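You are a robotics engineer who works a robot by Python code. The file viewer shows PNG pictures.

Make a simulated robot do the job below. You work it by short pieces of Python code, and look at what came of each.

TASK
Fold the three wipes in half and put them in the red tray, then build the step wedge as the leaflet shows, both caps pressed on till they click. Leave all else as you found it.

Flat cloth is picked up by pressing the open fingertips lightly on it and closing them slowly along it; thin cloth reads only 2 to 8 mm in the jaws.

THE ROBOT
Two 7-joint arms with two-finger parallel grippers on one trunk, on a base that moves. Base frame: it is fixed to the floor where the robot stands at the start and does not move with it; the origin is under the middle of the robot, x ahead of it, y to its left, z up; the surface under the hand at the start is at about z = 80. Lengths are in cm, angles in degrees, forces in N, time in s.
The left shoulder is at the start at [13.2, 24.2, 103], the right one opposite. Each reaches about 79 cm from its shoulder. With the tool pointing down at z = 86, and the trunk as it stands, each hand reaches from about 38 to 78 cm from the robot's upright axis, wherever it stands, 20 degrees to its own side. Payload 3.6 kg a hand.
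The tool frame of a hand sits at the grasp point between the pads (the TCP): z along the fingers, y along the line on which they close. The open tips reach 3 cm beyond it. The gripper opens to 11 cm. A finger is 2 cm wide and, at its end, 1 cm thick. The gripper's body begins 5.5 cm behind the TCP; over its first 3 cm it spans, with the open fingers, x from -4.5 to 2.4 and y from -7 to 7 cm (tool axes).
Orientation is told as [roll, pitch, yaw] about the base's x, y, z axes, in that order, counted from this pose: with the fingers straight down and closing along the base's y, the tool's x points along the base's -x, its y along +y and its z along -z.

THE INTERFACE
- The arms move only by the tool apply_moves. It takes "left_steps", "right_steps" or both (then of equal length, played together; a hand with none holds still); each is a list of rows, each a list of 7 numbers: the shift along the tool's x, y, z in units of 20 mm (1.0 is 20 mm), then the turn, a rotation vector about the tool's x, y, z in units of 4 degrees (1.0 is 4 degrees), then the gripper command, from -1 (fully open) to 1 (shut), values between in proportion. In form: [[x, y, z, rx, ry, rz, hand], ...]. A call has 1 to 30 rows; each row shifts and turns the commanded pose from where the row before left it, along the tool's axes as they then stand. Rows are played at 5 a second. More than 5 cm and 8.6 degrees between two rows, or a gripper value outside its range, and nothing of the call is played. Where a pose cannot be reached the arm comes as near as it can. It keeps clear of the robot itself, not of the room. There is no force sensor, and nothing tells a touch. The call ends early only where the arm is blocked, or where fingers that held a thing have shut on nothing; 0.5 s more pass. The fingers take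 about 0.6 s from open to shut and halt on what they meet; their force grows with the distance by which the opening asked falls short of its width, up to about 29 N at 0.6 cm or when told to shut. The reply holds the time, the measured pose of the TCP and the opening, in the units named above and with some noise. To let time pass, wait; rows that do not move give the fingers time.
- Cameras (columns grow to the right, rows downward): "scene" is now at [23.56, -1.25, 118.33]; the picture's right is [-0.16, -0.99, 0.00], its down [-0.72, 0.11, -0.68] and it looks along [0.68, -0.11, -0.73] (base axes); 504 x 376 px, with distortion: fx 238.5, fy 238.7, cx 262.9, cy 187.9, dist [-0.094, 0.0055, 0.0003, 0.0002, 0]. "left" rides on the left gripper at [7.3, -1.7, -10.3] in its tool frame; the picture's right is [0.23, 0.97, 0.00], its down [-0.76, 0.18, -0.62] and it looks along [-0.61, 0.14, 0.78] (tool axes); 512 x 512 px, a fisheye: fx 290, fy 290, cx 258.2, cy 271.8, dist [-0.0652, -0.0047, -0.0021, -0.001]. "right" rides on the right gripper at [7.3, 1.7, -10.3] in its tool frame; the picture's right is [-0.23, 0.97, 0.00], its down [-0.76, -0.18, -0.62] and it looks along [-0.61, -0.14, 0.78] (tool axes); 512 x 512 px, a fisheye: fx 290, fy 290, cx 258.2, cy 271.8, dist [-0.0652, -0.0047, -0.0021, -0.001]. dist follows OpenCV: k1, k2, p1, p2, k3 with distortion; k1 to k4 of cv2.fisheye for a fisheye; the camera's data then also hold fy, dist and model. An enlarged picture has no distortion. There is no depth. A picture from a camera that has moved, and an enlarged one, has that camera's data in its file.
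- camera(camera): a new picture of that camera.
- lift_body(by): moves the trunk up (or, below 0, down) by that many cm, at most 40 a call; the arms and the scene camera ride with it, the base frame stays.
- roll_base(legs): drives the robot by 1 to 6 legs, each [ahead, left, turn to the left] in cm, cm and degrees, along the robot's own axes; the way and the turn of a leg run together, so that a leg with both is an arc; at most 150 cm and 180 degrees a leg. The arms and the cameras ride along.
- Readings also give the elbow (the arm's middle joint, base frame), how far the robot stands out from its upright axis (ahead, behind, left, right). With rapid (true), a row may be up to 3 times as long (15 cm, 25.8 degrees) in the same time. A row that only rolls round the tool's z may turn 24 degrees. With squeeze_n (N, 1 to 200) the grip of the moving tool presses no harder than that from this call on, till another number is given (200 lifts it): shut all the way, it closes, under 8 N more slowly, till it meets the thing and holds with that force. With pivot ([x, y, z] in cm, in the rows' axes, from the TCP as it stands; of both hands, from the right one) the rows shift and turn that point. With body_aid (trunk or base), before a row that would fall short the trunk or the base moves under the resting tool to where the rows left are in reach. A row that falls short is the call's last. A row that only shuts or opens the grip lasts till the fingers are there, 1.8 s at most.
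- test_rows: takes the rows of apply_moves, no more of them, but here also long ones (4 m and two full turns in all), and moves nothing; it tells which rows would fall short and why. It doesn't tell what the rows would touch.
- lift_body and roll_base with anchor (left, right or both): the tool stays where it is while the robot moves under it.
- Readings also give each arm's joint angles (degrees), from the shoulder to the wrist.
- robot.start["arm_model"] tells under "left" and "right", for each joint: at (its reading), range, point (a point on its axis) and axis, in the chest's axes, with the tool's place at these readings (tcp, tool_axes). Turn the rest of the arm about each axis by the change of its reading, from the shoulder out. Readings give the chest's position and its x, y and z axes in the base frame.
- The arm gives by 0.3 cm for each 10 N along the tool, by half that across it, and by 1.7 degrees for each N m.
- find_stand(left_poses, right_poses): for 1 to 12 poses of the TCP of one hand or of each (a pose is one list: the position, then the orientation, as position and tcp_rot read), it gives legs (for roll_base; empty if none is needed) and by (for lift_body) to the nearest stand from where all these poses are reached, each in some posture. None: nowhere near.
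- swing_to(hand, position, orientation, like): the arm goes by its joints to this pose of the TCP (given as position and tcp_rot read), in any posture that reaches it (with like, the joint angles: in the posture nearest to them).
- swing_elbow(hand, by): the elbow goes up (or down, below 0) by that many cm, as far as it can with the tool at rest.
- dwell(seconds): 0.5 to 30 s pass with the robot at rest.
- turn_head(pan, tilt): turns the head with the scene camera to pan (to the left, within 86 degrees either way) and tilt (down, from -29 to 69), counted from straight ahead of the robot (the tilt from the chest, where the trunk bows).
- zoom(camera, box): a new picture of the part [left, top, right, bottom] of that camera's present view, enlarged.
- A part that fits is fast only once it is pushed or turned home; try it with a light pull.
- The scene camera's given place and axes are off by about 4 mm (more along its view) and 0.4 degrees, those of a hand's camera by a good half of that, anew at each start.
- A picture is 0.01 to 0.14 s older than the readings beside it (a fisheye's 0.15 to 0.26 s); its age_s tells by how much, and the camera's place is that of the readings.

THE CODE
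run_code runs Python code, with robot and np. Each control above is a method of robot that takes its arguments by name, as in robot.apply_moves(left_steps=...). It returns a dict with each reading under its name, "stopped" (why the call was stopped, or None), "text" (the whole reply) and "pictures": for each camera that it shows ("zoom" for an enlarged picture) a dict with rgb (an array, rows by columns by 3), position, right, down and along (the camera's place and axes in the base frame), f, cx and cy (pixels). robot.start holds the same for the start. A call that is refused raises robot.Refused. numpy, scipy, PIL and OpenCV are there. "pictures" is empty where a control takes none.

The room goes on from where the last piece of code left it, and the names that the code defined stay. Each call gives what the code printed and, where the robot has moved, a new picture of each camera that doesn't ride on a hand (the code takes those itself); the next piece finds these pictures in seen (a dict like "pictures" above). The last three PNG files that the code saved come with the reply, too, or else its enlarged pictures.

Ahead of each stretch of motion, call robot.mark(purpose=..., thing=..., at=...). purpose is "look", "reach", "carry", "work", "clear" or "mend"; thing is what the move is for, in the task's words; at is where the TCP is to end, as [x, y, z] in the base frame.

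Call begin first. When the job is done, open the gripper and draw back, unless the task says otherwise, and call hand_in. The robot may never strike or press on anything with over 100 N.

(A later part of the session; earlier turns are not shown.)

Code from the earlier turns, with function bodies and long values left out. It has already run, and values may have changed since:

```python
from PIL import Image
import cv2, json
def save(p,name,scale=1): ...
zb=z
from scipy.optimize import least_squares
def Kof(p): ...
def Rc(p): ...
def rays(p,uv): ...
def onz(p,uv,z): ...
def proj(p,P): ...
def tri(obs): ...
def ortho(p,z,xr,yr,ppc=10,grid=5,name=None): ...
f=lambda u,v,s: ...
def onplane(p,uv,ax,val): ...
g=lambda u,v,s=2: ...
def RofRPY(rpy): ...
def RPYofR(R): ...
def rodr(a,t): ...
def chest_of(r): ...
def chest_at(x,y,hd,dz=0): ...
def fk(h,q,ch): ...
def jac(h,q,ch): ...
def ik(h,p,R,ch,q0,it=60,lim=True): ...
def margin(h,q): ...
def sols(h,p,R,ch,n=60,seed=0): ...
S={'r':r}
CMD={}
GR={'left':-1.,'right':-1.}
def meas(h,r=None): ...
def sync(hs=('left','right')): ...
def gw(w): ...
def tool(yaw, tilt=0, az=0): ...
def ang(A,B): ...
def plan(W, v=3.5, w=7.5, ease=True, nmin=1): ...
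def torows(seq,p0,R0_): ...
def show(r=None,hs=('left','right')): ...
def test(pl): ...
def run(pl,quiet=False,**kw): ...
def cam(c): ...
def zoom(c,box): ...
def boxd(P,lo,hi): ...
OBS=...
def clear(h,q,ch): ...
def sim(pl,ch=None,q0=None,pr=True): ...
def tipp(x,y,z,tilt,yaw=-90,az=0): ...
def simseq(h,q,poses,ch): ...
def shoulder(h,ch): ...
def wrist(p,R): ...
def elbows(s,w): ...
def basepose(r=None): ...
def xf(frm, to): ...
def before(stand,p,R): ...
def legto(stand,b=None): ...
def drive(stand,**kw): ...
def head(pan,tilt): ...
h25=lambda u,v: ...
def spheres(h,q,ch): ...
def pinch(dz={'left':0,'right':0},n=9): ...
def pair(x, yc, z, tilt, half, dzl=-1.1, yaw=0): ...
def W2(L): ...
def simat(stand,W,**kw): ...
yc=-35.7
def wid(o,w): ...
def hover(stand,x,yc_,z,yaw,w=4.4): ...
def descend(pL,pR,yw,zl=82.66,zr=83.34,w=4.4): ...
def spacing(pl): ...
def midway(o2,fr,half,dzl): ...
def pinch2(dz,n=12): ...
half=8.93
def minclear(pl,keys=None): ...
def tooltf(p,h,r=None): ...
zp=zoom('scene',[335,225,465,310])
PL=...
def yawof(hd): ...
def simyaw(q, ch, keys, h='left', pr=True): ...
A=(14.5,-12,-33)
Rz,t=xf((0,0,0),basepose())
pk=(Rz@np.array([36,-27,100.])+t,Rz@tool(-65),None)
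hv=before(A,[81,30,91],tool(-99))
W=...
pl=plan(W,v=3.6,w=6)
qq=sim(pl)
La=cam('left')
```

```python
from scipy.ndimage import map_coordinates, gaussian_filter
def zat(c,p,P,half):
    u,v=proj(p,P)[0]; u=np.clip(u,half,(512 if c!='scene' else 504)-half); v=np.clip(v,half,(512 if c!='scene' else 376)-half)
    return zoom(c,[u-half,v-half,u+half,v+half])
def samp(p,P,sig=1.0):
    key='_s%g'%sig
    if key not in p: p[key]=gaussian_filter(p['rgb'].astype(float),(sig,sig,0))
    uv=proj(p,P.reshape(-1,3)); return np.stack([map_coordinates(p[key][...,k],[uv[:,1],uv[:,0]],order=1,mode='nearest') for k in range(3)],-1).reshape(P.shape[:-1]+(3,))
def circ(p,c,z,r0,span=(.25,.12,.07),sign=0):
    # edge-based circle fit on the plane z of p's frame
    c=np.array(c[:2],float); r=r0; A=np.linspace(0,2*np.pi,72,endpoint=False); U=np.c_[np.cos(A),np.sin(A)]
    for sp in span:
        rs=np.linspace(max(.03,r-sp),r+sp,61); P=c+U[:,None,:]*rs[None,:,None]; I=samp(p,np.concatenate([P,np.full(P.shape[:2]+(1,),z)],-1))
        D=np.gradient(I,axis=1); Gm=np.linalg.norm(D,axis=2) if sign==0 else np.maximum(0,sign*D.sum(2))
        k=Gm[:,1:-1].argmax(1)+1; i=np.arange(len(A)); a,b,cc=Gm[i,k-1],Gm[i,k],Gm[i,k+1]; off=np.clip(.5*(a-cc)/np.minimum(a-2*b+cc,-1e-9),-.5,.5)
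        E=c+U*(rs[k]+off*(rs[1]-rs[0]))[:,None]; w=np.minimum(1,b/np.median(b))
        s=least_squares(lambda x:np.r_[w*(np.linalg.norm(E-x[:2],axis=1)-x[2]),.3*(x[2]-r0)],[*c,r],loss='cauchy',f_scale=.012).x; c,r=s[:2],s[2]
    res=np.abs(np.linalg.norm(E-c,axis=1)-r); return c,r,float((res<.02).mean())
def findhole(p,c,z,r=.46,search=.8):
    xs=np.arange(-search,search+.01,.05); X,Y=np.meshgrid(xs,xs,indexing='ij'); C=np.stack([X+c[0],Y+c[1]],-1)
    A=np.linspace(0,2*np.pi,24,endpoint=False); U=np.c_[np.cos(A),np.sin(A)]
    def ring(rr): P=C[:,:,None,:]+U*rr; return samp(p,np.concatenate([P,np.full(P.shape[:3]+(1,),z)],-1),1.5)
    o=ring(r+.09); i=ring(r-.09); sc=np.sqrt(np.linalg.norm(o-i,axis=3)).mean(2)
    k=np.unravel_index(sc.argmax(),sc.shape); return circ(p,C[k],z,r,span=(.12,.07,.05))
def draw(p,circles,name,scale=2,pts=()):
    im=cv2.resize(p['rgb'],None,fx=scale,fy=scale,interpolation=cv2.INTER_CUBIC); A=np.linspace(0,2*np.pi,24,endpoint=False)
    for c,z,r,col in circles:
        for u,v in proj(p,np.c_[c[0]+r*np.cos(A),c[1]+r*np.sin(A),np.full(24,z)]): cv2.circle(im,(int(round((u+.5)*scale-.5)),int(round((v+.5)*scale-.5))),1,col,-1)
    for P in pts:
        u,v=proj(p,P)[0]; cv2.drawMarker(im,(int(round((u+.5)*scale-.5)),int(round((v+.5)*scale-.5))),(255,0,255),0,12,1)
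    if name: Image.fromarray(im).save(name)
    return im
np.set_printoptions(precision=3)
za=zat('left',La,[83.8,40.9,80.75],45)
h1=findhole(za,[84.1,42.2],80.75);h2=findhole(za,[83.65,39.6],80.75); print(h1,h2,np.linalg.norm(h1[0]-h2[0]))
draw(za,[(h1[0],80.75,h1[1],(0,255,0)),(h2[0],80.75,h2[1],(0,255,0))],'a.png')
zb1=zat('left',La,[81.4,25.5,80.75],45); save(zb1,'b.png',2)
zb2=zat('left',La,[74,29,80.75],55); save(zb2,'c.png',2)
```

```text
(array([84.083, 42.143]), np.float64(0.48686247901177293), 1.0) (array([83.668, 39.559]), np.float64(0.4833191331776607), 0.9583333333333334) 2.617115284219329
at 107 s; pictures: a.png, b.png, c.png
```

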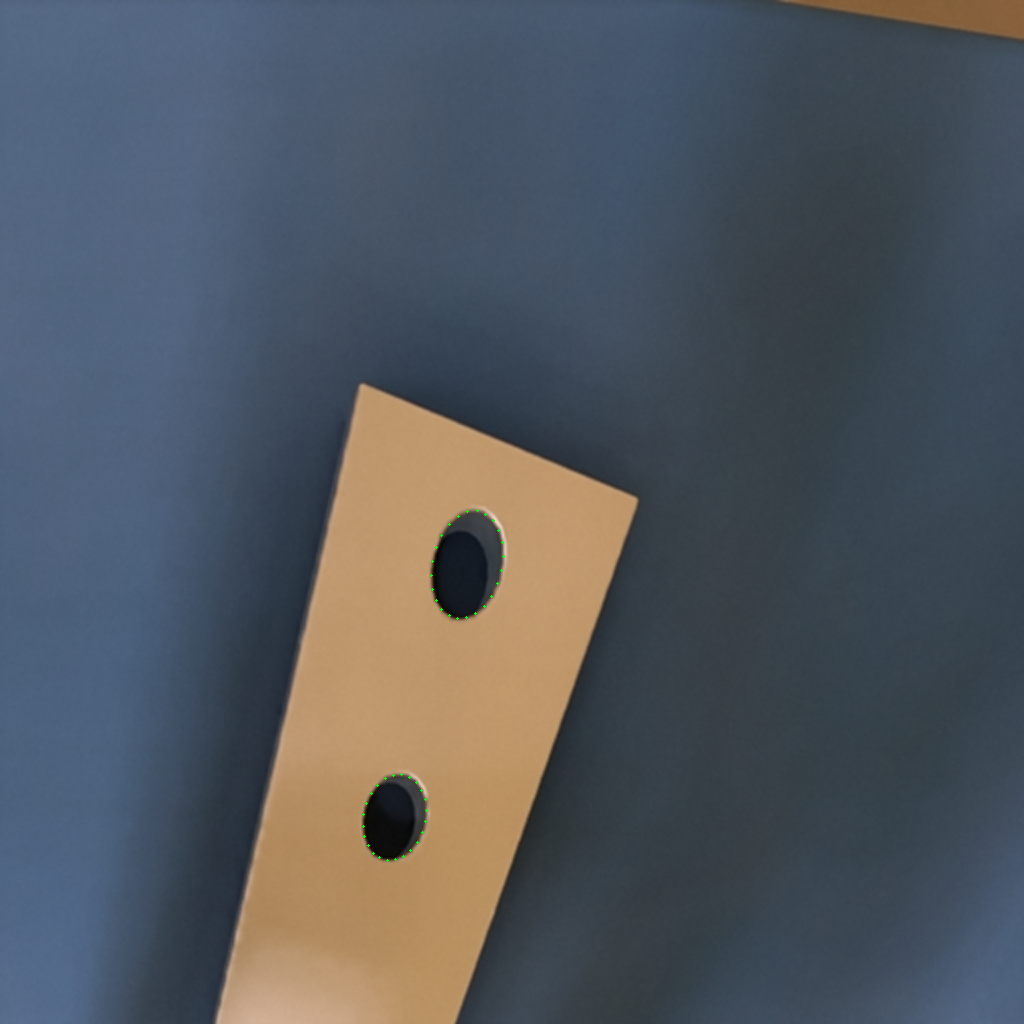

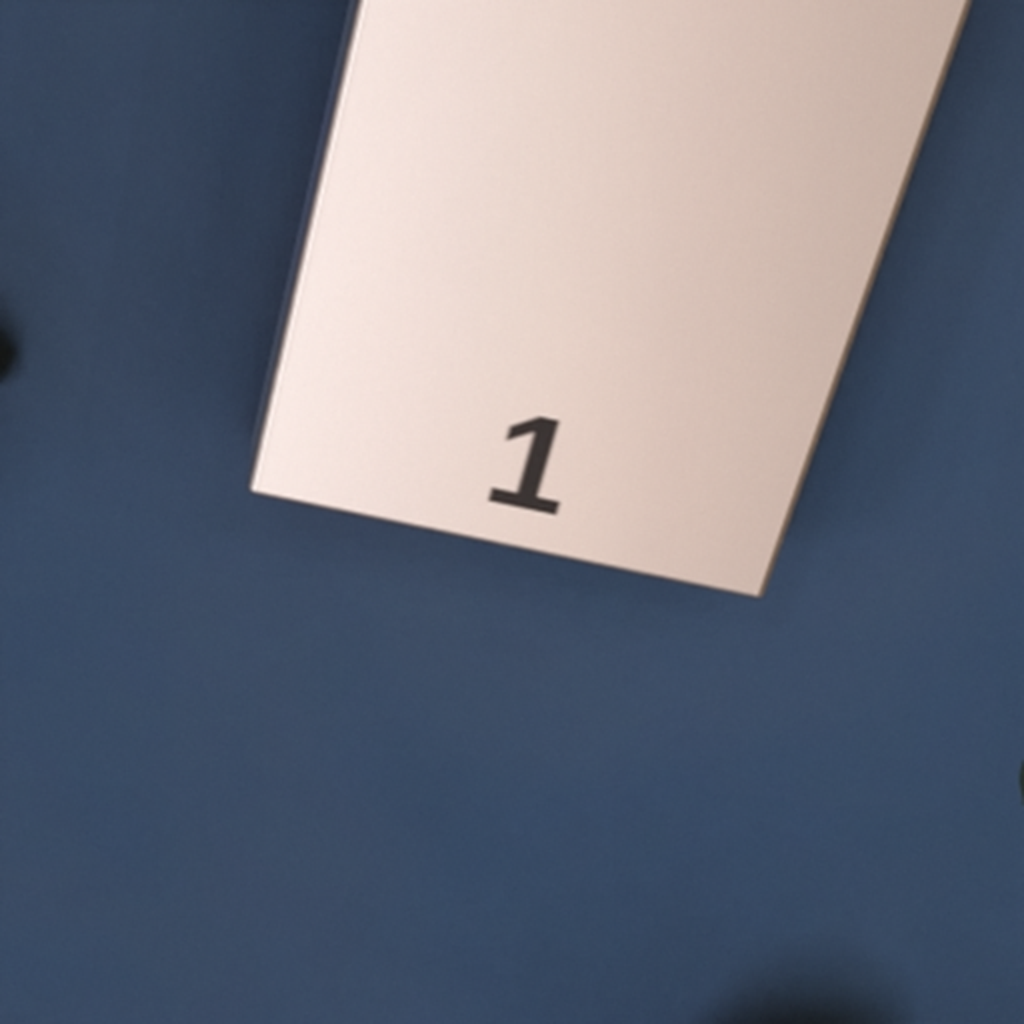

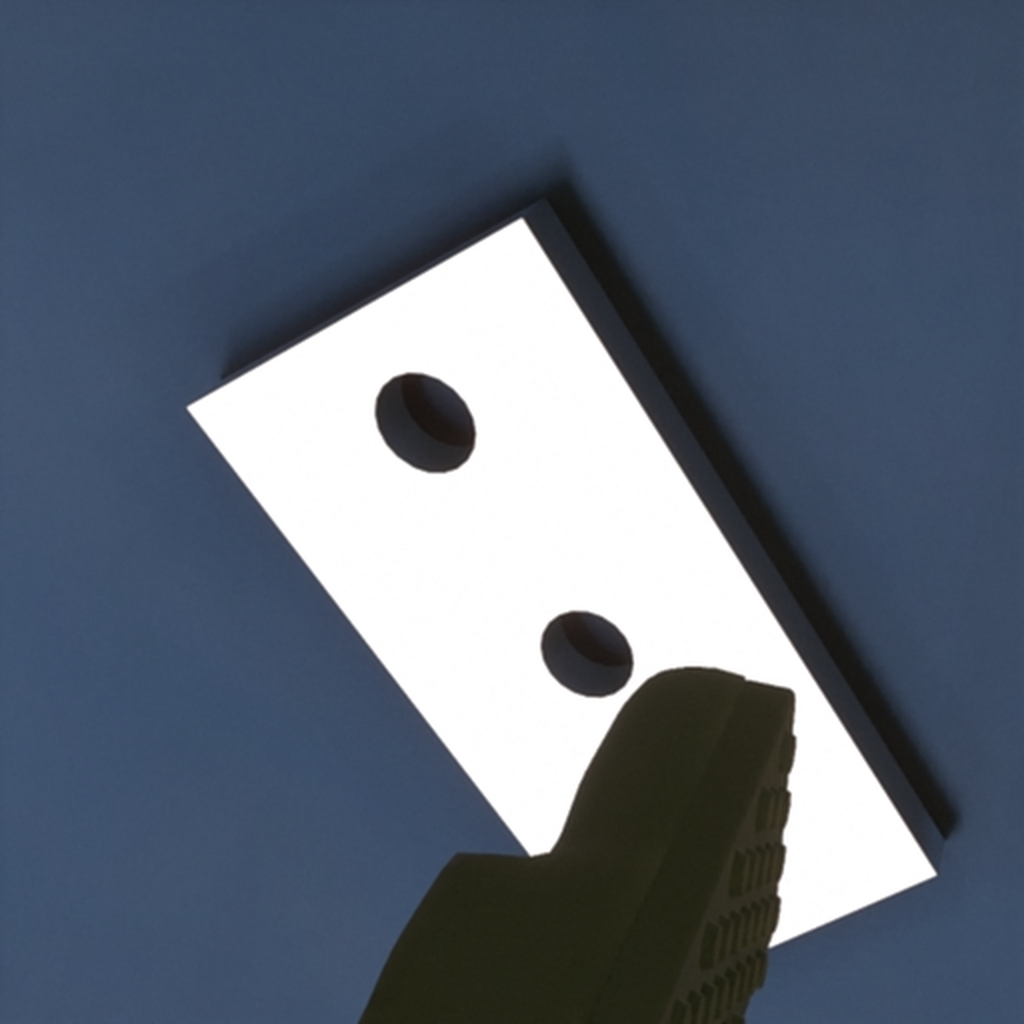

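```python
Cn=np.r_[onz(za,[g(361,382),g(639,498)],80.8),onz(zb1,[g(249,491),g(762,599)],80.8)]; print(Cn)
print('W',np.linalg.norm(Cn[0]-Cn[1]),np.linalg.norm(Cn[2]-Cn[3]),'L',np.linalg.norm(Cn[0]-Cn[2]),np.linalg.norm(Cn[1]-Cn[3]))
cen=Cn.mean(0); d=(Cn[0]+Cn[1]-Cn[2]-Cn[3]); hd=np.degrees(np.arctan2(d[1],d[0])); print(cen,hd)
robot.mark(purpose='reach',thing='plate 1 (longest)',at=[float(cen[0]),float(cen[1]),83.2])
pl=plan({'left':[([cen[0],cen[1],86],tool(hd-180),6),([cen[0],cen[1],83.25],None,None)]},v=2.2); sim(pl); run(pl)
Lb=cam('left'); save(Lb,'a.png',2)
zc=zat('left',Lb,[83.8,40.9,80.8],55)
h1b=findhole(zc,h1[0],80.8,.48);h2b=findhole(zc,h2[0],80.8,.48); print(h1b,h2b,np.linalg.norm(h1b[0]-h2b[0]))
draw(zc,[(h1b[0],80.8,h1b[1],(0,255,0)),(h2b[0],80.8,h2b[1],(0,255,0))],'b.png')
print(tri([(za,proj(za,[*h1[0],80.75])[0]),(zc,proj(zc,[*h1b[0],80.8])[0])]))
```

```text
[[82.294 43.529 80.8  ]
 [86.221 42.895 80.8  ]
 [79.442 25.732 80.8  ]
 [83.363 25.102 80.8  ]]
W 3.977498648389744 3.971011654045128 L 18.023184769266273 18.0208722235019
[82.83  34.315 80.8  ] 80.88640601291985
 sim left q [ 133.   98. -109.   58.  122. -113.  -68.] elb [ 55.  28. 101.] minmargin 26 err 0.0 {}
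left [82.84, 34.32, 83.64] [0.4, 0.1, -99.3] w 6.02 err [0.01 0.01 0.39] q [129.6, 97.7, -106.0, 58.0, 122.1, -113.0, -68.7] elb [54.51, 28.21, 101.38]
t 108.1 base [14.08, -11.83, -33.1] chest [23.61, -17.91, 103.28] stopped None
(array([84.625, 41.365]), np.float64(0.48161498598453895), 0.4027777777777778) (array([83.729, 40.211]), np.float64(0.5044782822567612), 0.3472222222222222) 1.460806190343593
(array([83.831, 41.478, 83.632]), [0.302, 0.302])
at 108 s; pictures: scene, a.png, b.png
```

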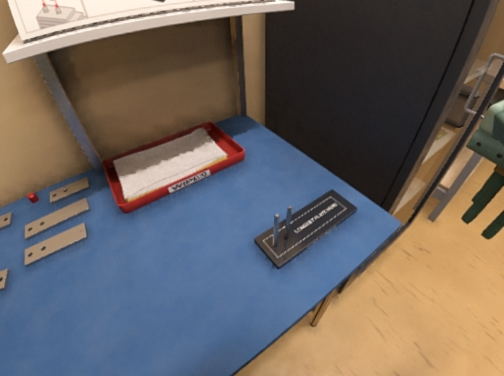

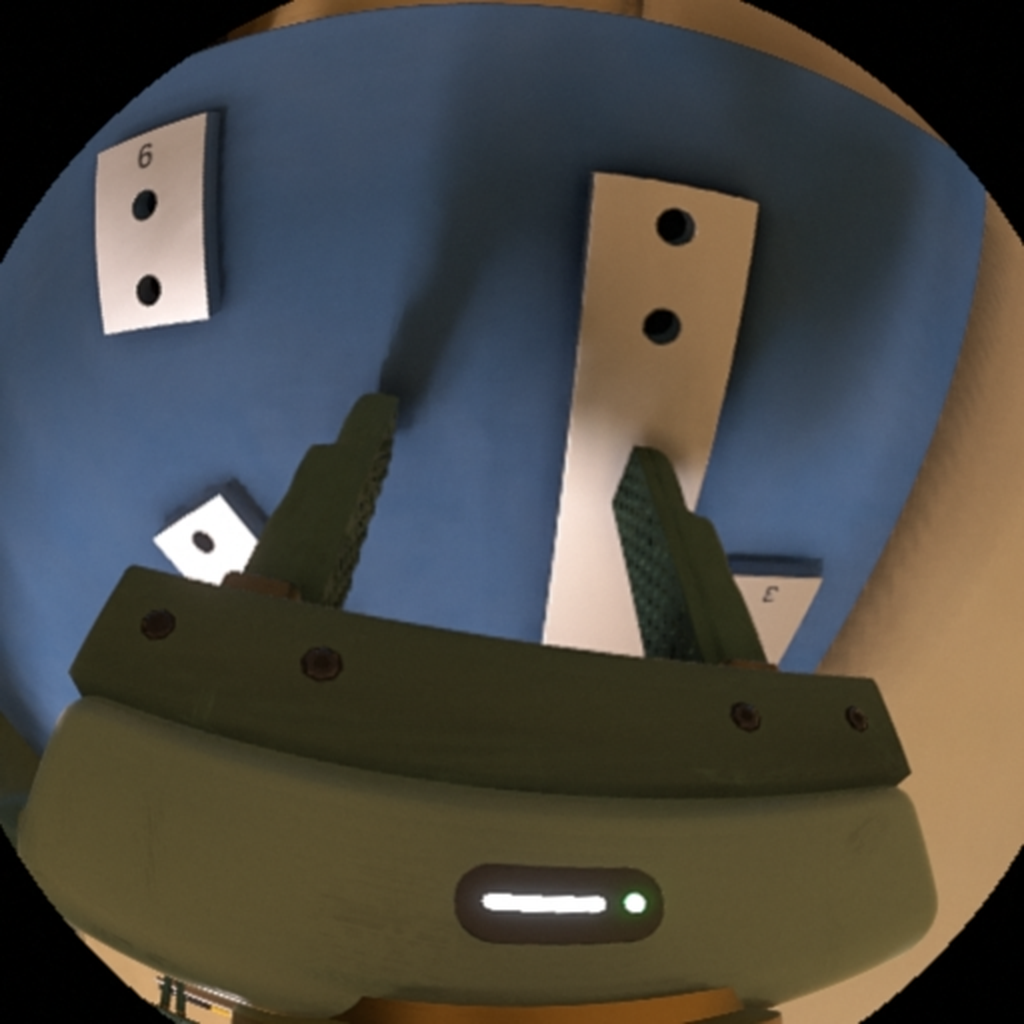

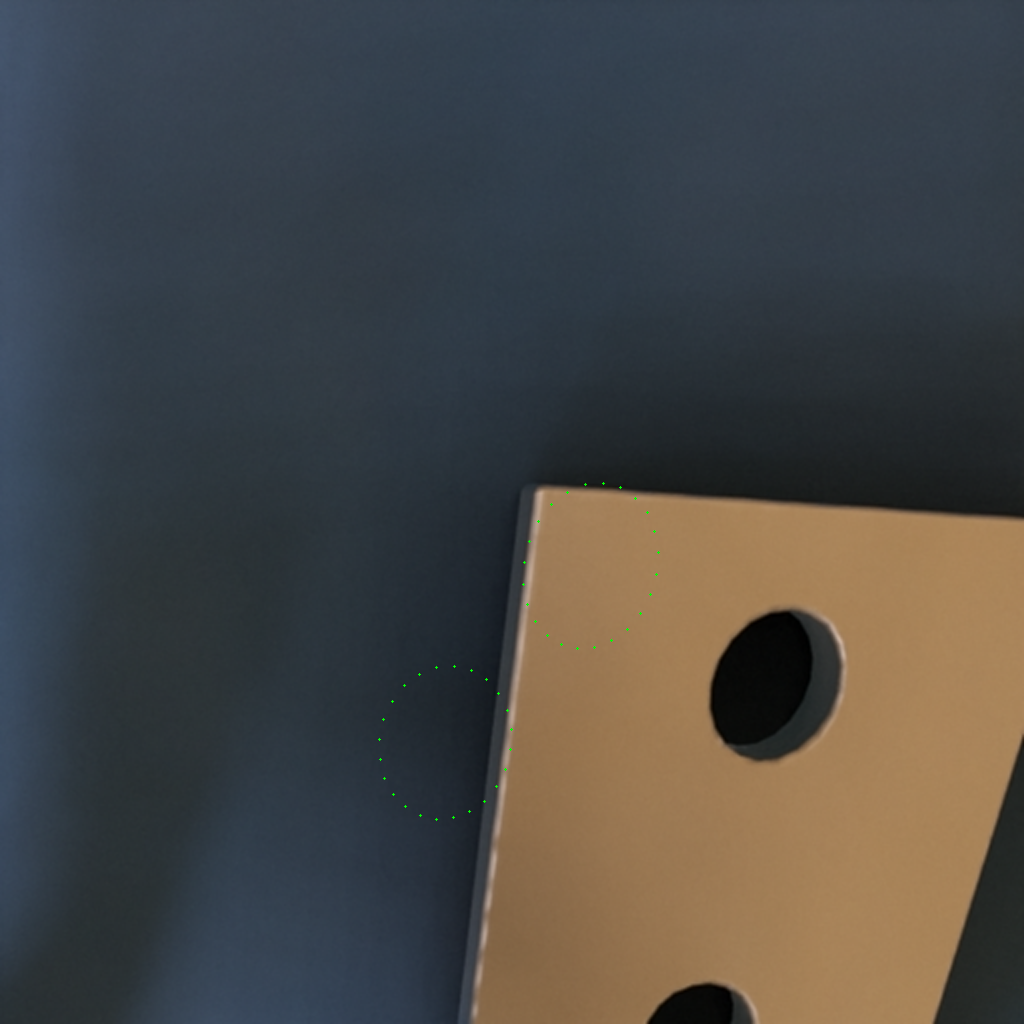

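```python
ortho(Lb,80.8,(68,100),(14,50),28,2,'a.png')
Lb2=cam('left'); ortho(Lb2,80.8,(68,100),(14,50),28,2,'b.png')
print(La['position'],La['age_s'],Lb['position'],Lb['age_s'],Lb2['position'])
print([ (p.round(2)) for p,R,g_ in pl['left']])
```

```text
[ 80.1   37.48 101.34] 0.233 [82.36 41.77 93.94] 0.233 [82.36 41.77 93.94]
[array([81.08, 30.96, 90.53]), array([81.98, 32.67, 89.24]), array([82.59, 33.85, 87.75]), array([82.83, 34.31, 86.11]), array([82.83, 34.31, 84.2 ]), array([82.83, 34.31, 83.25])]
at 108 s; pictures: a.png, b.png
```

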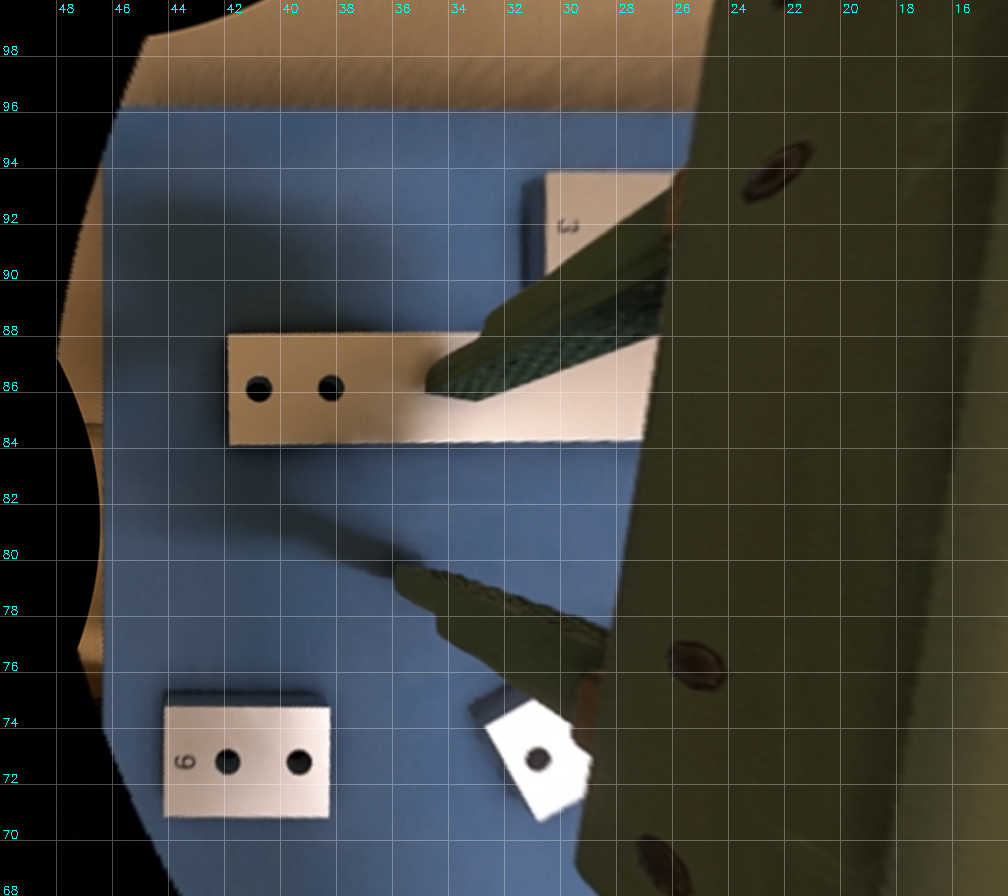

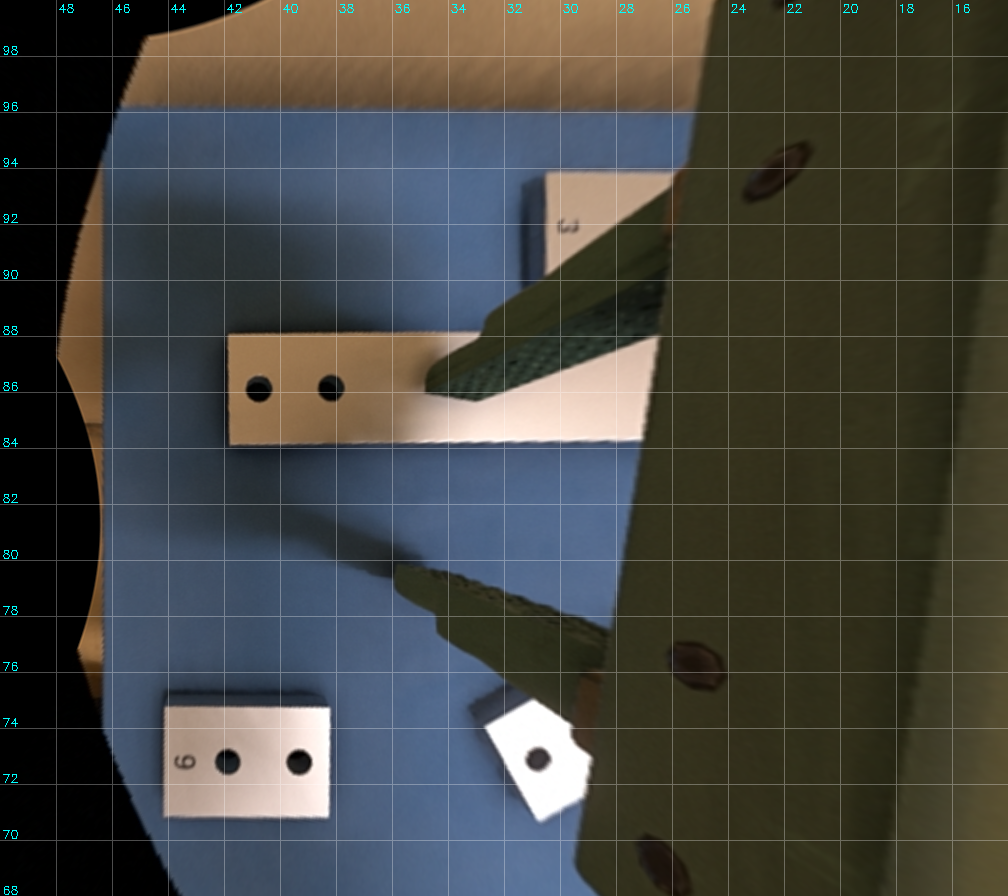

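```python
def holes(c1,hd,z,h='left',p0=None,search=.8,name=None):
    # c1: guess of the end hole; hd: heading from the plate's middle toward its holes
    u=np.array([np.cos(np.radians(hd)),np.sin(np.radians(hd))]); c1=np.array(c1[:2],float); c2=c1-2.6*u
    p0=p0 or cam(h); uv=proj(p0,[[*c1,z],[*c2,z]]); half=max(45,np.linalg.norm(uv[0]-uv[1])*1.25)
    p=zat(h,p0,[*(c1+c2)/2,z],half)
    a=findhole(p,c1,z,.48,search); b=findhole(p,c2+(a[0]-c1),z,.48,.45)
    if name: draw(p,[(a[0],z,a[1],(0,255,0)),(b[0],z,b[1],(0,255,0))],name,1.5)
    d=a[0]-b[0]; pitch=np.linalg.norm(d); o=p['position']; zc_=o[2]-(o[2]-z)*2.6/pitch
    print('holes',a[0],b[0],'r',round(a[1],3),round(b[1],3),'fit',round(a[2],2),round(b[2],2),'pitch',round(pitch,3),'z by pitch',round(zc_,2),'hd',round(np.degrees(np.arctan2(d[1],d[0])),2))
    return a[0],b[0],np.degrees(np.arctan2(d[1],d[0])),min(a[2],b[2]),zc_
a,b,hd,ok,zc_=holes([86.1,40.75],90.5,80.85)
u=(a-b)/np.linalg.norm(a-b); cen=a-u*(9-1.1); print(cen)
robot.mark(purpose='mend',thing='plate 1 (longest)',at=[float(cen[0]),float(cen[1]),83.0])
p=CMD['left'][0]
pl=plan({'left':[([p[0]+.1,p[1],84.7],None,None),([cen[0]-.6,cen[1]+.25,84.9],tool(hd-181.5),None),([*cen,84.4],tool(hd-180),None)]},v=1.3,w=3); sim(pl); run(pl)
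Lb=cam('left'); save(Lb,'a.png',1.5)
a,b,hd,ok,zc_=holes(a,hd,80.85,name='b.png')
```

```text
holes [86.137 40.75 ] [86.167 38.188] r 0.478 0.476 fit 1.0 1.0 pitch 2.562 z by pitch 80.66 hd 90.69
[86.231 32.851]
 sim left q [ 127.   89. -108.   47.  126. -111.  -62.] elb [ 58.  26. 103.] minmargin 38 err 0.0 {'wall': 4.4}
left [86.25, 32.92, 84.39] [-0.1, 0.0, -89.4] w 6.02 err [ 0.02  0.07 -0.01] q [125.9, 88.9, -106.1, 47.4, 125.5, -111.3, -61.9] elb [58.19, 25.72, 102.89]
t 109.6 base [14.08, -11.83, -33.1] chest [23.72, -17.88, 103.28] stopped None
holes [86.223 40.697] [86.27  38.138] r 0.476 0.473 fit 1.0 1.0 pitch 2.56 z by pitch 80.63 hd 91.05
at 110 s; pictures: scene, a.png, b.png
```

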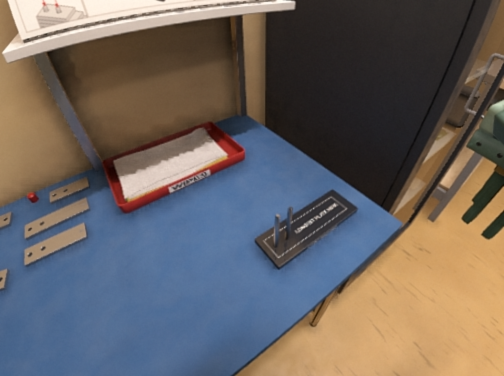

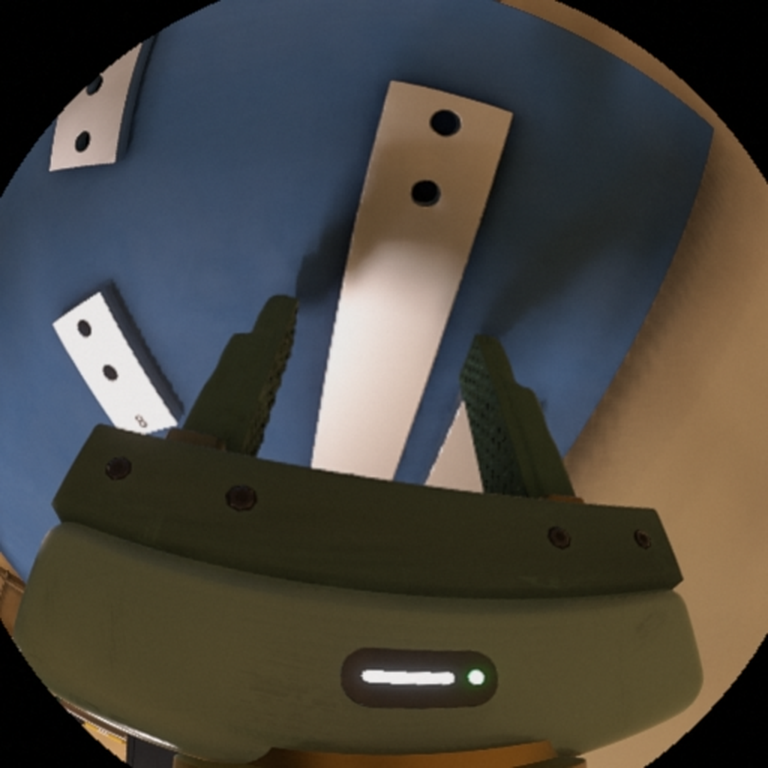

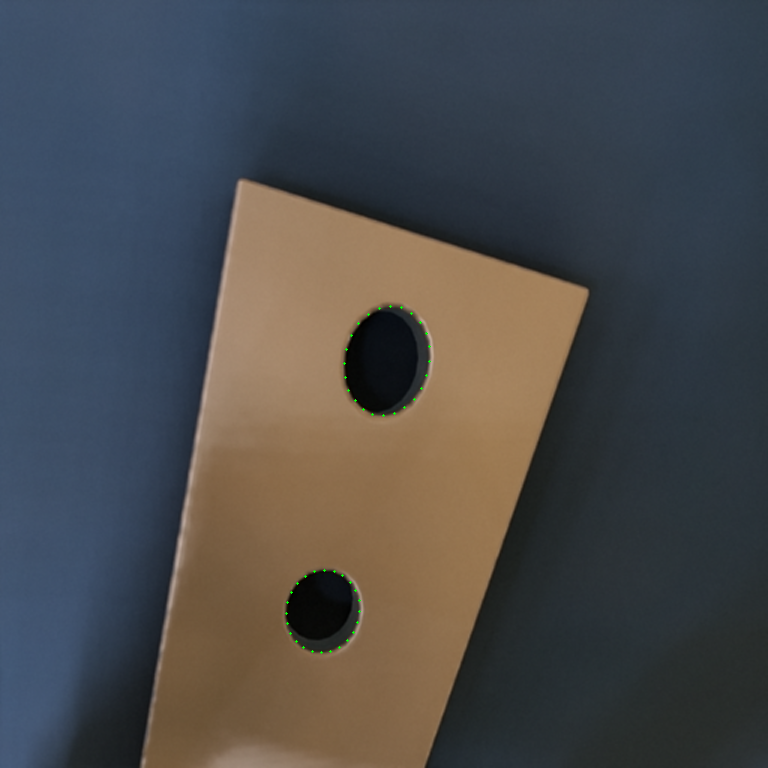

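```python
def grip(h,w,n=1):
    return run({h:[(CMD[h][0],CMD[h][1],GR[h]+(gw(w)-GR[h])*(i+1)/n) for i in range(n)]})
robot.mark(purpose='reach',thing='plate 1 (longest)',at=[86.3,32.85,83.0])
run(plan({'left':[([86.33,32.85,83.0],tool(-89.1),5.4)]},v=.8))
grip('left',0)
def inhand(x1,zt=None,name='b.png',h='left'):
    # holes of the held plate in the tool frame, flipped so that z points up (x kept, y mirrored)
    F=np.diag([1.,-1,-1]); zt=-2.35 if zt is None else zt
    def tf(p):
        q=tooltf(p,h); q['position']=F@q['position']
        for k in('right','down','along'): q[k]=F@q[k]
        return q
    p0=tf(cam(h)); uv=proj(p0,[[x1,0,zt],[x1-2.6,0,zt]]); half=max(55,np.linalg.norm(uv[0]-uv[1])*1.25)
    p=tf(zat(h,p0,[x1-1.1,0,zt],half))
    a=findhole(p,[x1,0],zt,.48,.7); b=findhole(p,a[0]-[2.6,0],zt,.48,.4)
    draw(p,[(a[0],zt,a[1],(0,255,0)),(b[0],zt,b[1],(0,255,0))],name,1.5)
    d=a[0]-b[0]; pitch=np.linalg.norm(d); o=p['position']
    print('in hand',a[0],b[0],'r',round(a[1],3),round(b[1],3),'fit',round(a[2],2),round(b[2],2),'pitch',round(pitch,3),'z by pitch',round(o[2]-(o[2]-zt)*2.6/pitch,2),'angle',round(np.degrees(np.arctan2(d[1],d[0])),2))
    S['ih']=p
    return F@np.r_[a[0],zt],F@np.r_[b[0],zt],min(a[2],b[2])
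H=inhand(7.9)
save(cam('left'),'a.png',1.5)
```

```text
left [86.35, 32.9, 83.0] [0.1, -0.2, -89.0] w 5.32 err [0.02 0.05 0.  ] q [123.6, 88.8, -107.4, 47.1, 126.2, -107.2, -63.7] elb [58.28, 25.6, 102.7]
t 110.7 base [14.08, -11.83, -33.1] chest [23.71, -17.88, 103.28] stopped None
left [86.34, 32.9, 83.0] [0.1, -0.2, -89.0] w 3.95 err [0.01 0.05 0.  ] q [123.5, 88.8, -107.3, 47.0, 126.2, -107.2, -63.8] elb [58.28, 25.6, 102.7]
t 111.6 base [14.08, -11.84, -33.1] chest [23.71, -17.91, 103.28] stopped None
in hand [7.812 0.034] [5.181 0.047] r 0.49 0.485 fit 0.97 1.0 pitch 2.631 z by pitch -2.2 angle -0.28
at 112 s; pictures: scene, b.png, a.png
```

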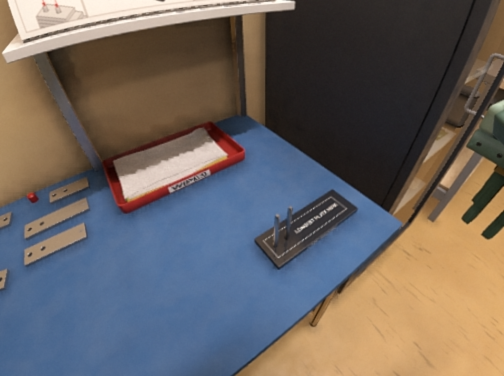

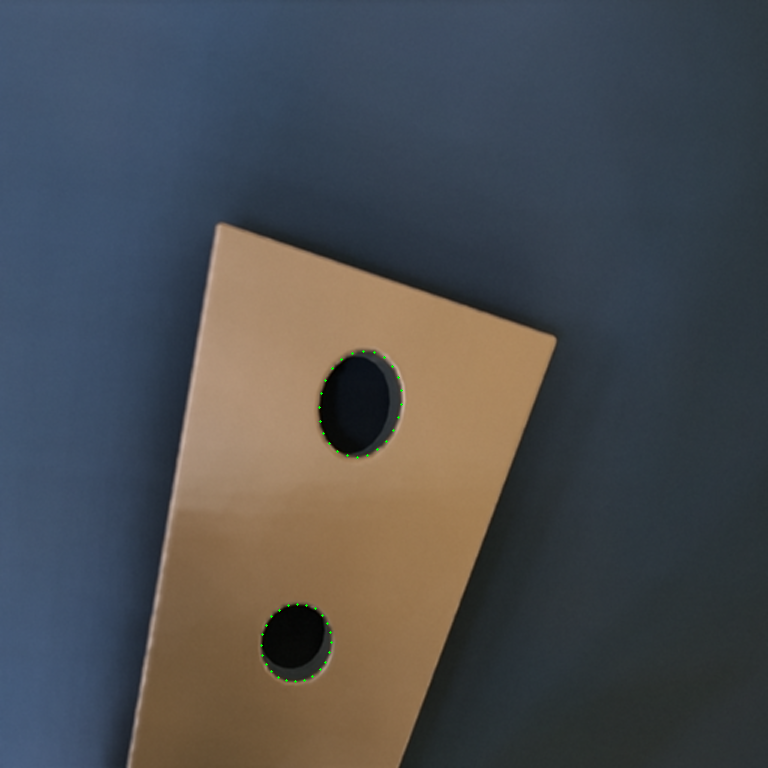

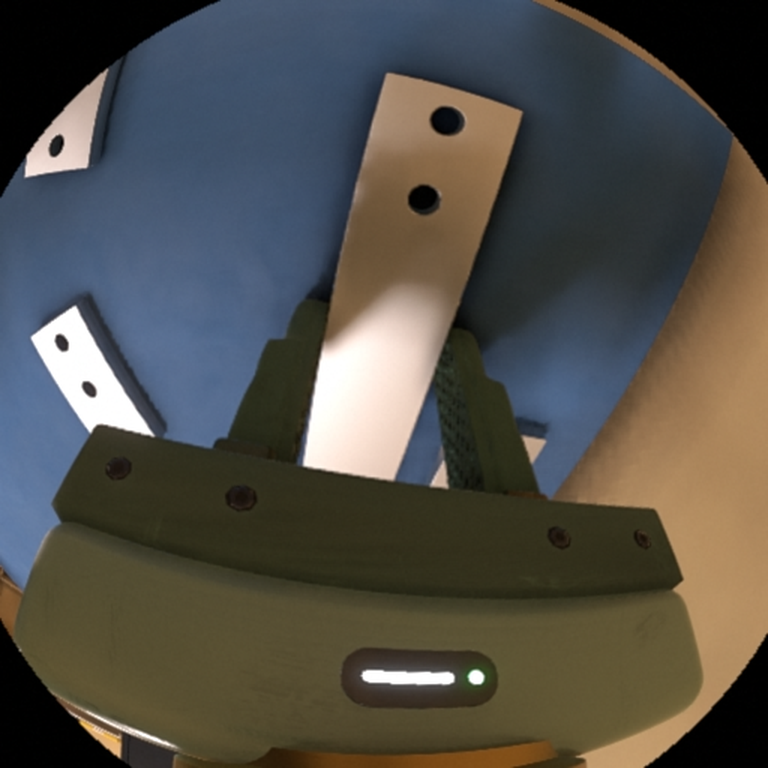

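```python
POST=[np.array([50.05,-40.9,89.5]),np.array([50.0,-43.5,89.5])]
robot.mark(purpose='carry',thing='plate 1 (longest)',at=[50.0,-48.7,84.2])
p=CMD['left'][0]
pl=plan({'left':[([p[0]-.2,p[1],86.5],None,None),([78,20,92],tool(-90),None),([64,-15,95],tool(-91),None),([55.5,-42,94.8],None,None),([53.5,-48.7,94.0],None,None)]},v=3.6); test(pl); sim(pl); run(pl)
H=inhand(7.8,-2.28)
Lp=cam('left'); save(Lp,'a.png',2)
zt1=zat('left',Lp,(POST[0]+POST[1])/2,60); draw(zt1,[],'c.png',2,POST)
```

```text
27 rows: every row is in reach
 sim left q [ 120.   -8.  -86.   67.  140. -119.   58.] elb [ 60. -21. 109.] minmargin 9 err 0.01 {'shelf': 5.8, 'wall': 4.3}
left [53.57, -48.68, 93.97] [0.1, -0.1, -91.1] w 3.95 err [ 0.07  0.02 -0.03] q [120.2, -7.4, -85.8, 67.0, 140.2, -119.5, 57.9] elb [59.68, -20.59, 109.1]
t 117.6 base [14.08, -11.83, -33.1] chest [23.71, -17.91, 103.3] stopped None
in hand [7.787 0.067] [5.174 0.079] r 0.517 0.512 fit 1.0 1.0 pitch 2.613 z by pitch -2.22 angle -0.27
at 118 s; pictures: scene, b.png, a.png, c.png
```

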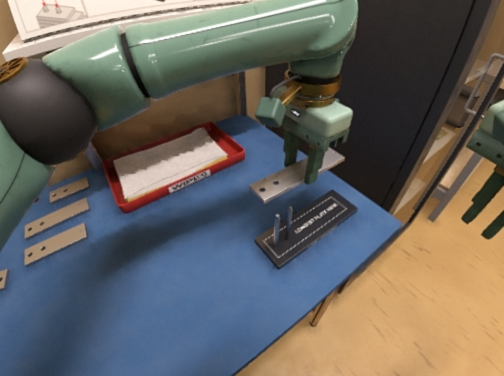

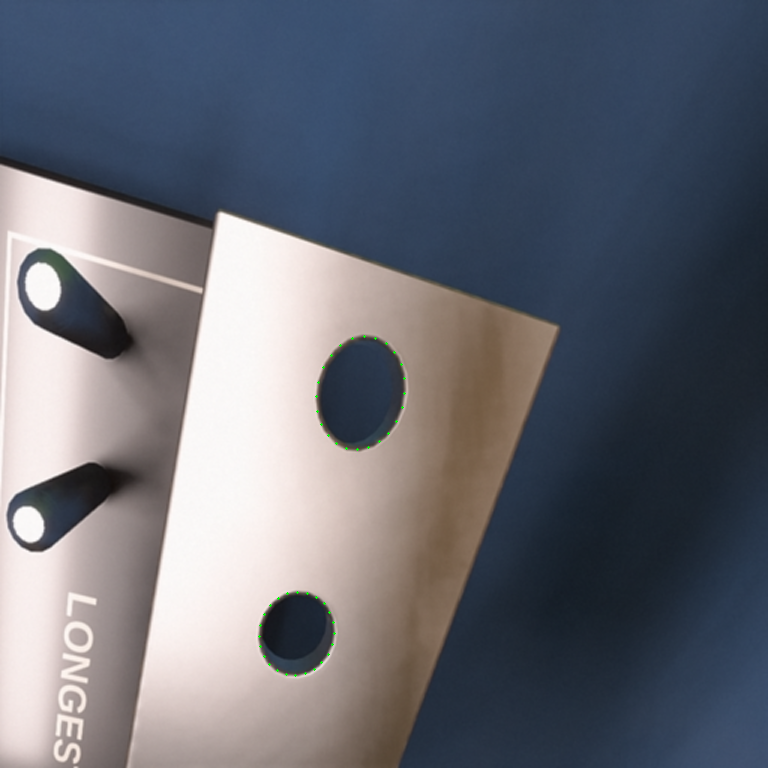

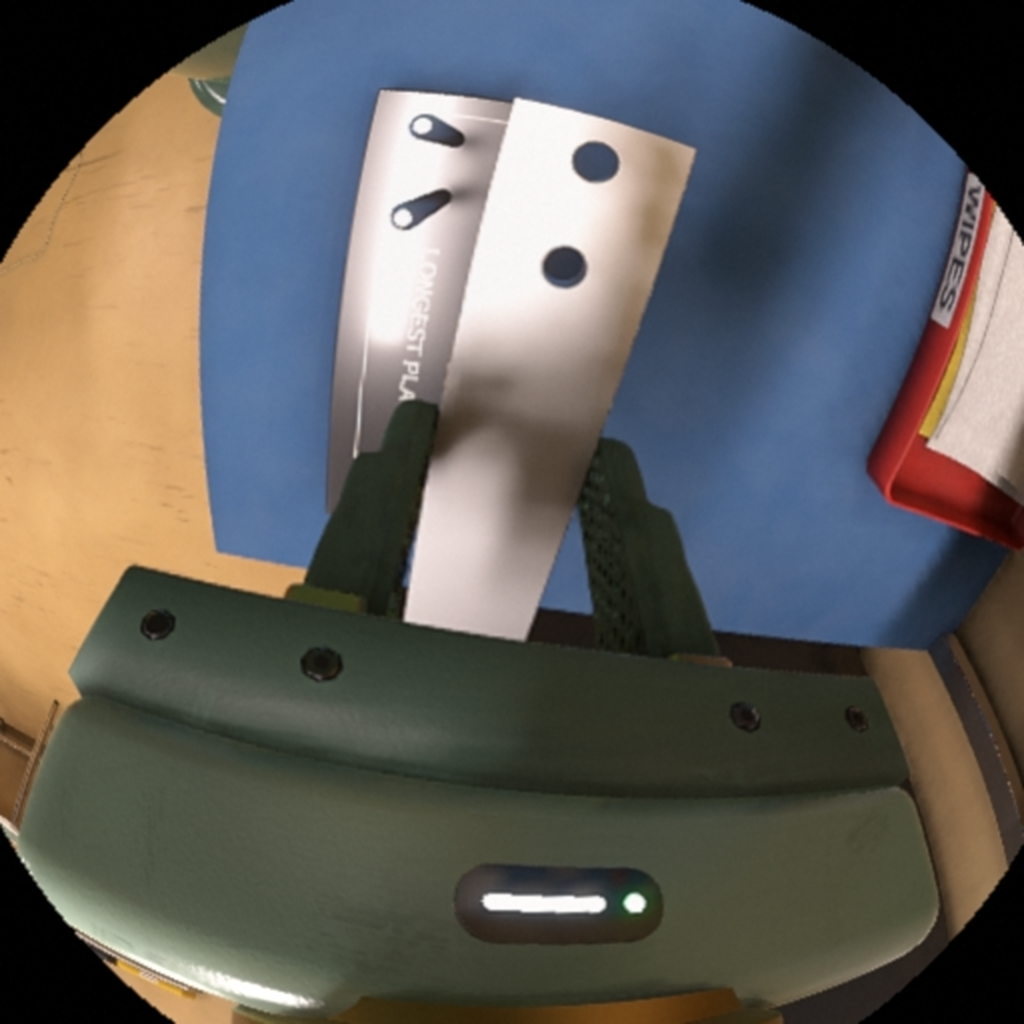

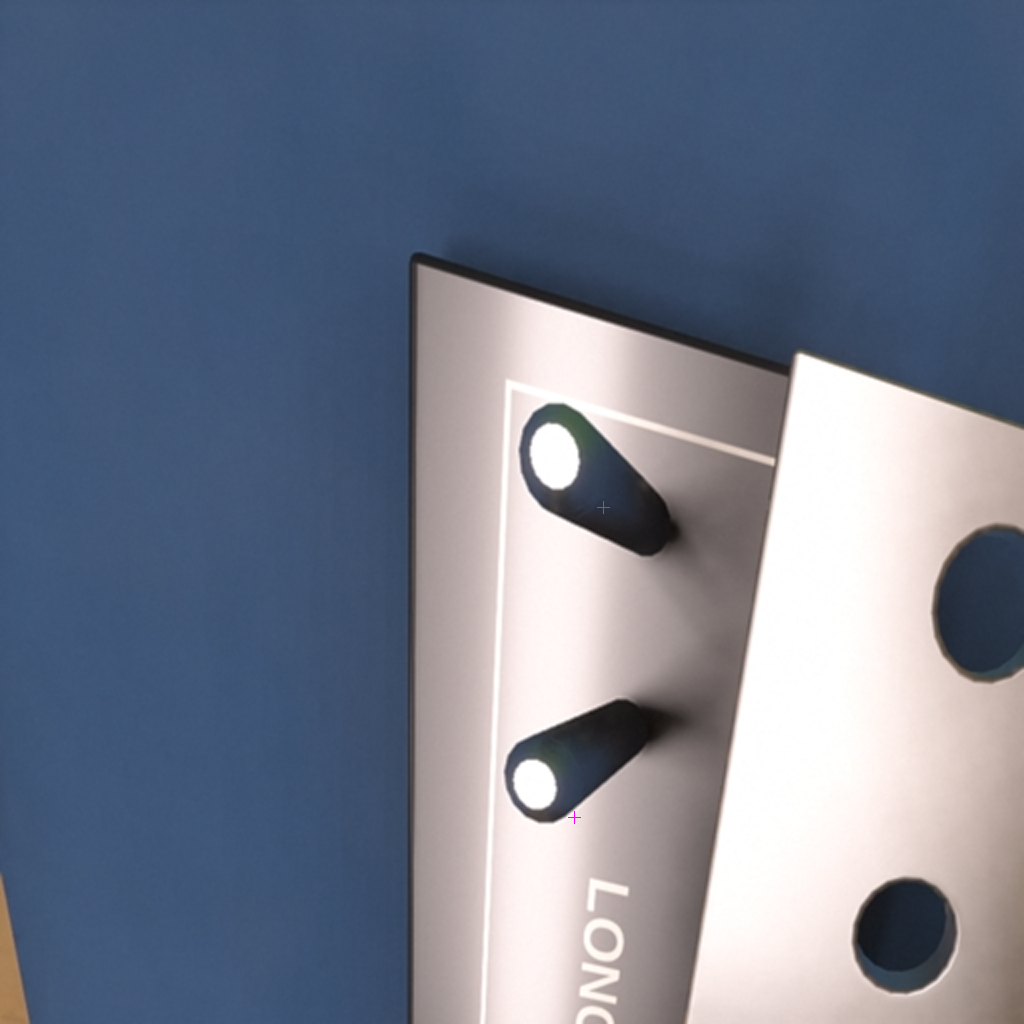

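```python
def tips(guess,z,name='c.png',search=.7):
    p0=cam('left'); G3=np.array([[*guess[0][:2],z],[*guess[1][:2],z]]); uv=proj(p0,G3)
    p=zat('left',p0,G3.mean(0),max(50,np.linalg.norm(uv[0]-uv[1])*1.2))
    out=[]
    for c in G3:
        xs=np.arange(-search,search+.01,.04); X,Y=np.meshgrid(xs,xs,indexing='ij'); C=np.stack([X+c[0],Y+c[1]],-1)
        A_=np.linspace(0,2*np.pi,16,endpoint=False); U=np.c_[np.cos(A_),np.sin(A_)]
        def ring(rr): P=C[:,:,None,:]+U*rr; return samp(p,np.concatenate([P,np.full(P.shape[:3]+(1,),z)],-1),1.5)
        sc=np.sqrt(np.maximum(0,(ring(.16)-ring(.3)).sum(3))).mean(2); k=np.unravel_index(sc.argmax(),sc.shape)
        out.append(circ(p,C[k],z,.23,span=(.08,.05,.04),sign=-1))
    a,b=out; d=a[0]-b[0]; pitch=np.linalg.norm(d); o=p['position']; zz=o[2]-(o[2]-z)*2.6/pitch
    if name: draw(p,[(a[0],z,a[1],(255,0,0)),(b[0],z,b[1],(255,0,0))],name,1.5)
    print('tips',a[0],b[0],'r',round(a[1],3),round(b[1],3),'fit',round(a[2],2),round(b[2],2),'pitch',round(pitch,3),'z by pitch',round(zz,2),'hd',round(np.degrees(np.arctan2(d[1],d[0])),2))
    S['tp']=p
    return np.r_[a[0],z],np.r_[b[0],z],min(a[2],b[2]),zz
Tp=tips(POST,89.5)
# feet of the posts, to see whether the arm's vertical agrees with the posts
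for zf in(80.7,81.0): print(zf,onz(zt1,[g(648,524),g(623,727)],zf))
print(onz(Lp,[g(380,90),g(356,455)],80.9))
```

```text
tips [ 49.56  -40.639] [ 49.556 -43.285] r 0.227 0.226 fit 1.0 0.99 pitch 2.646 z by pitch 89.76 hd 89.93
80.7 [[ 49.551 -40.661  80.7  ]
 [ 49.471 -43.293  80.7  ]]
81.0 [[ 49.583 -40.67   81.   ]
 [ 49.503 -43.269  81.   ]]
[[ 46.046 -38.639  80.9  ]
 [ 47.359 -55.923  80.9  ]]
at 118 s; pictures: c.png
```

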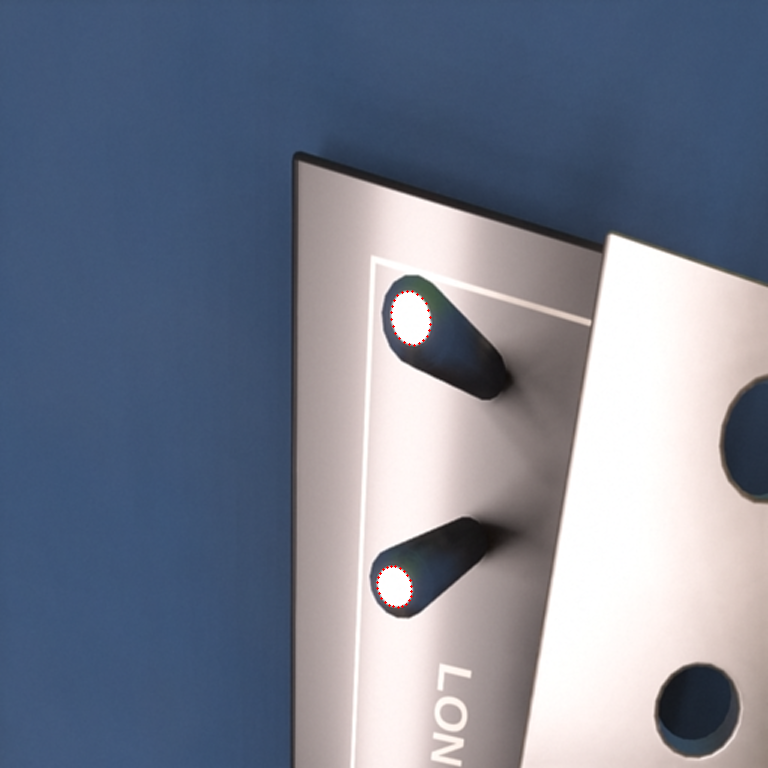

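```python
def rescale(P,o,z): return o+(P-o)*(z-o[2])/(P[2]-o[2])
def target(H,T1,T2):
    hm=(H[0]+H[1])/2; hd=H[0]-H[1]; td=T1-T2
    R=tool(-90); v=R@hd; yaw=-90+np.degrees(np.arctan2(td[1],td[0])-np.arctan2(v[1],v[0])); R=tool(yaw)
    p=(T1+T2)/2-R@hm; return p[:2],yaw
o=S['tp']['position']; T1=rescale(Tp[0],o,89.76); T2=rescale(Tp[1],o,89.76); print(T1,T2)
xy,yaw=target(H,T1,T2); print(xy,yaw)
pl=plan({'left':[([xy[0]+.4,xy[1],93.7],tool(yaw),None),([*xy,93.3],None,None),([*xy,92.6],None,None)]},v=1.2); run(pl)
H2=inhand(7.8,-2.25)
zs1=zoom('scene',[235,160,365,275]); save(zs1,'c.png',2)
```

```text
[ 49.603 -40.652  89.76 ] [ 49.6   -43.252  89.76 ]
[ 49.697 -48.432] -89.80083792892076
left [49.73, -48.44, 92.54] [0.2, 0.1, -89.6] w 3.95 err [ 0.03 -0.01 -0.06] q [120.1, -8.9, -87.3, 72.5, 139.1, -115.8, 63.9] elb [59.1, -21.2, 108.91]
t 119.0 base [14.08, -11.83, -33.1] chest [23.71, -17.93, 103.3] stopped None
in hand [7.783 0.065] [5.181 0.082] r 0.516 0.51 fit 1.0 1.0 pitch 2.603 z by pitch -2.24 angle -0.36
at 119 s; pictures: scene, b.png, c.png
```

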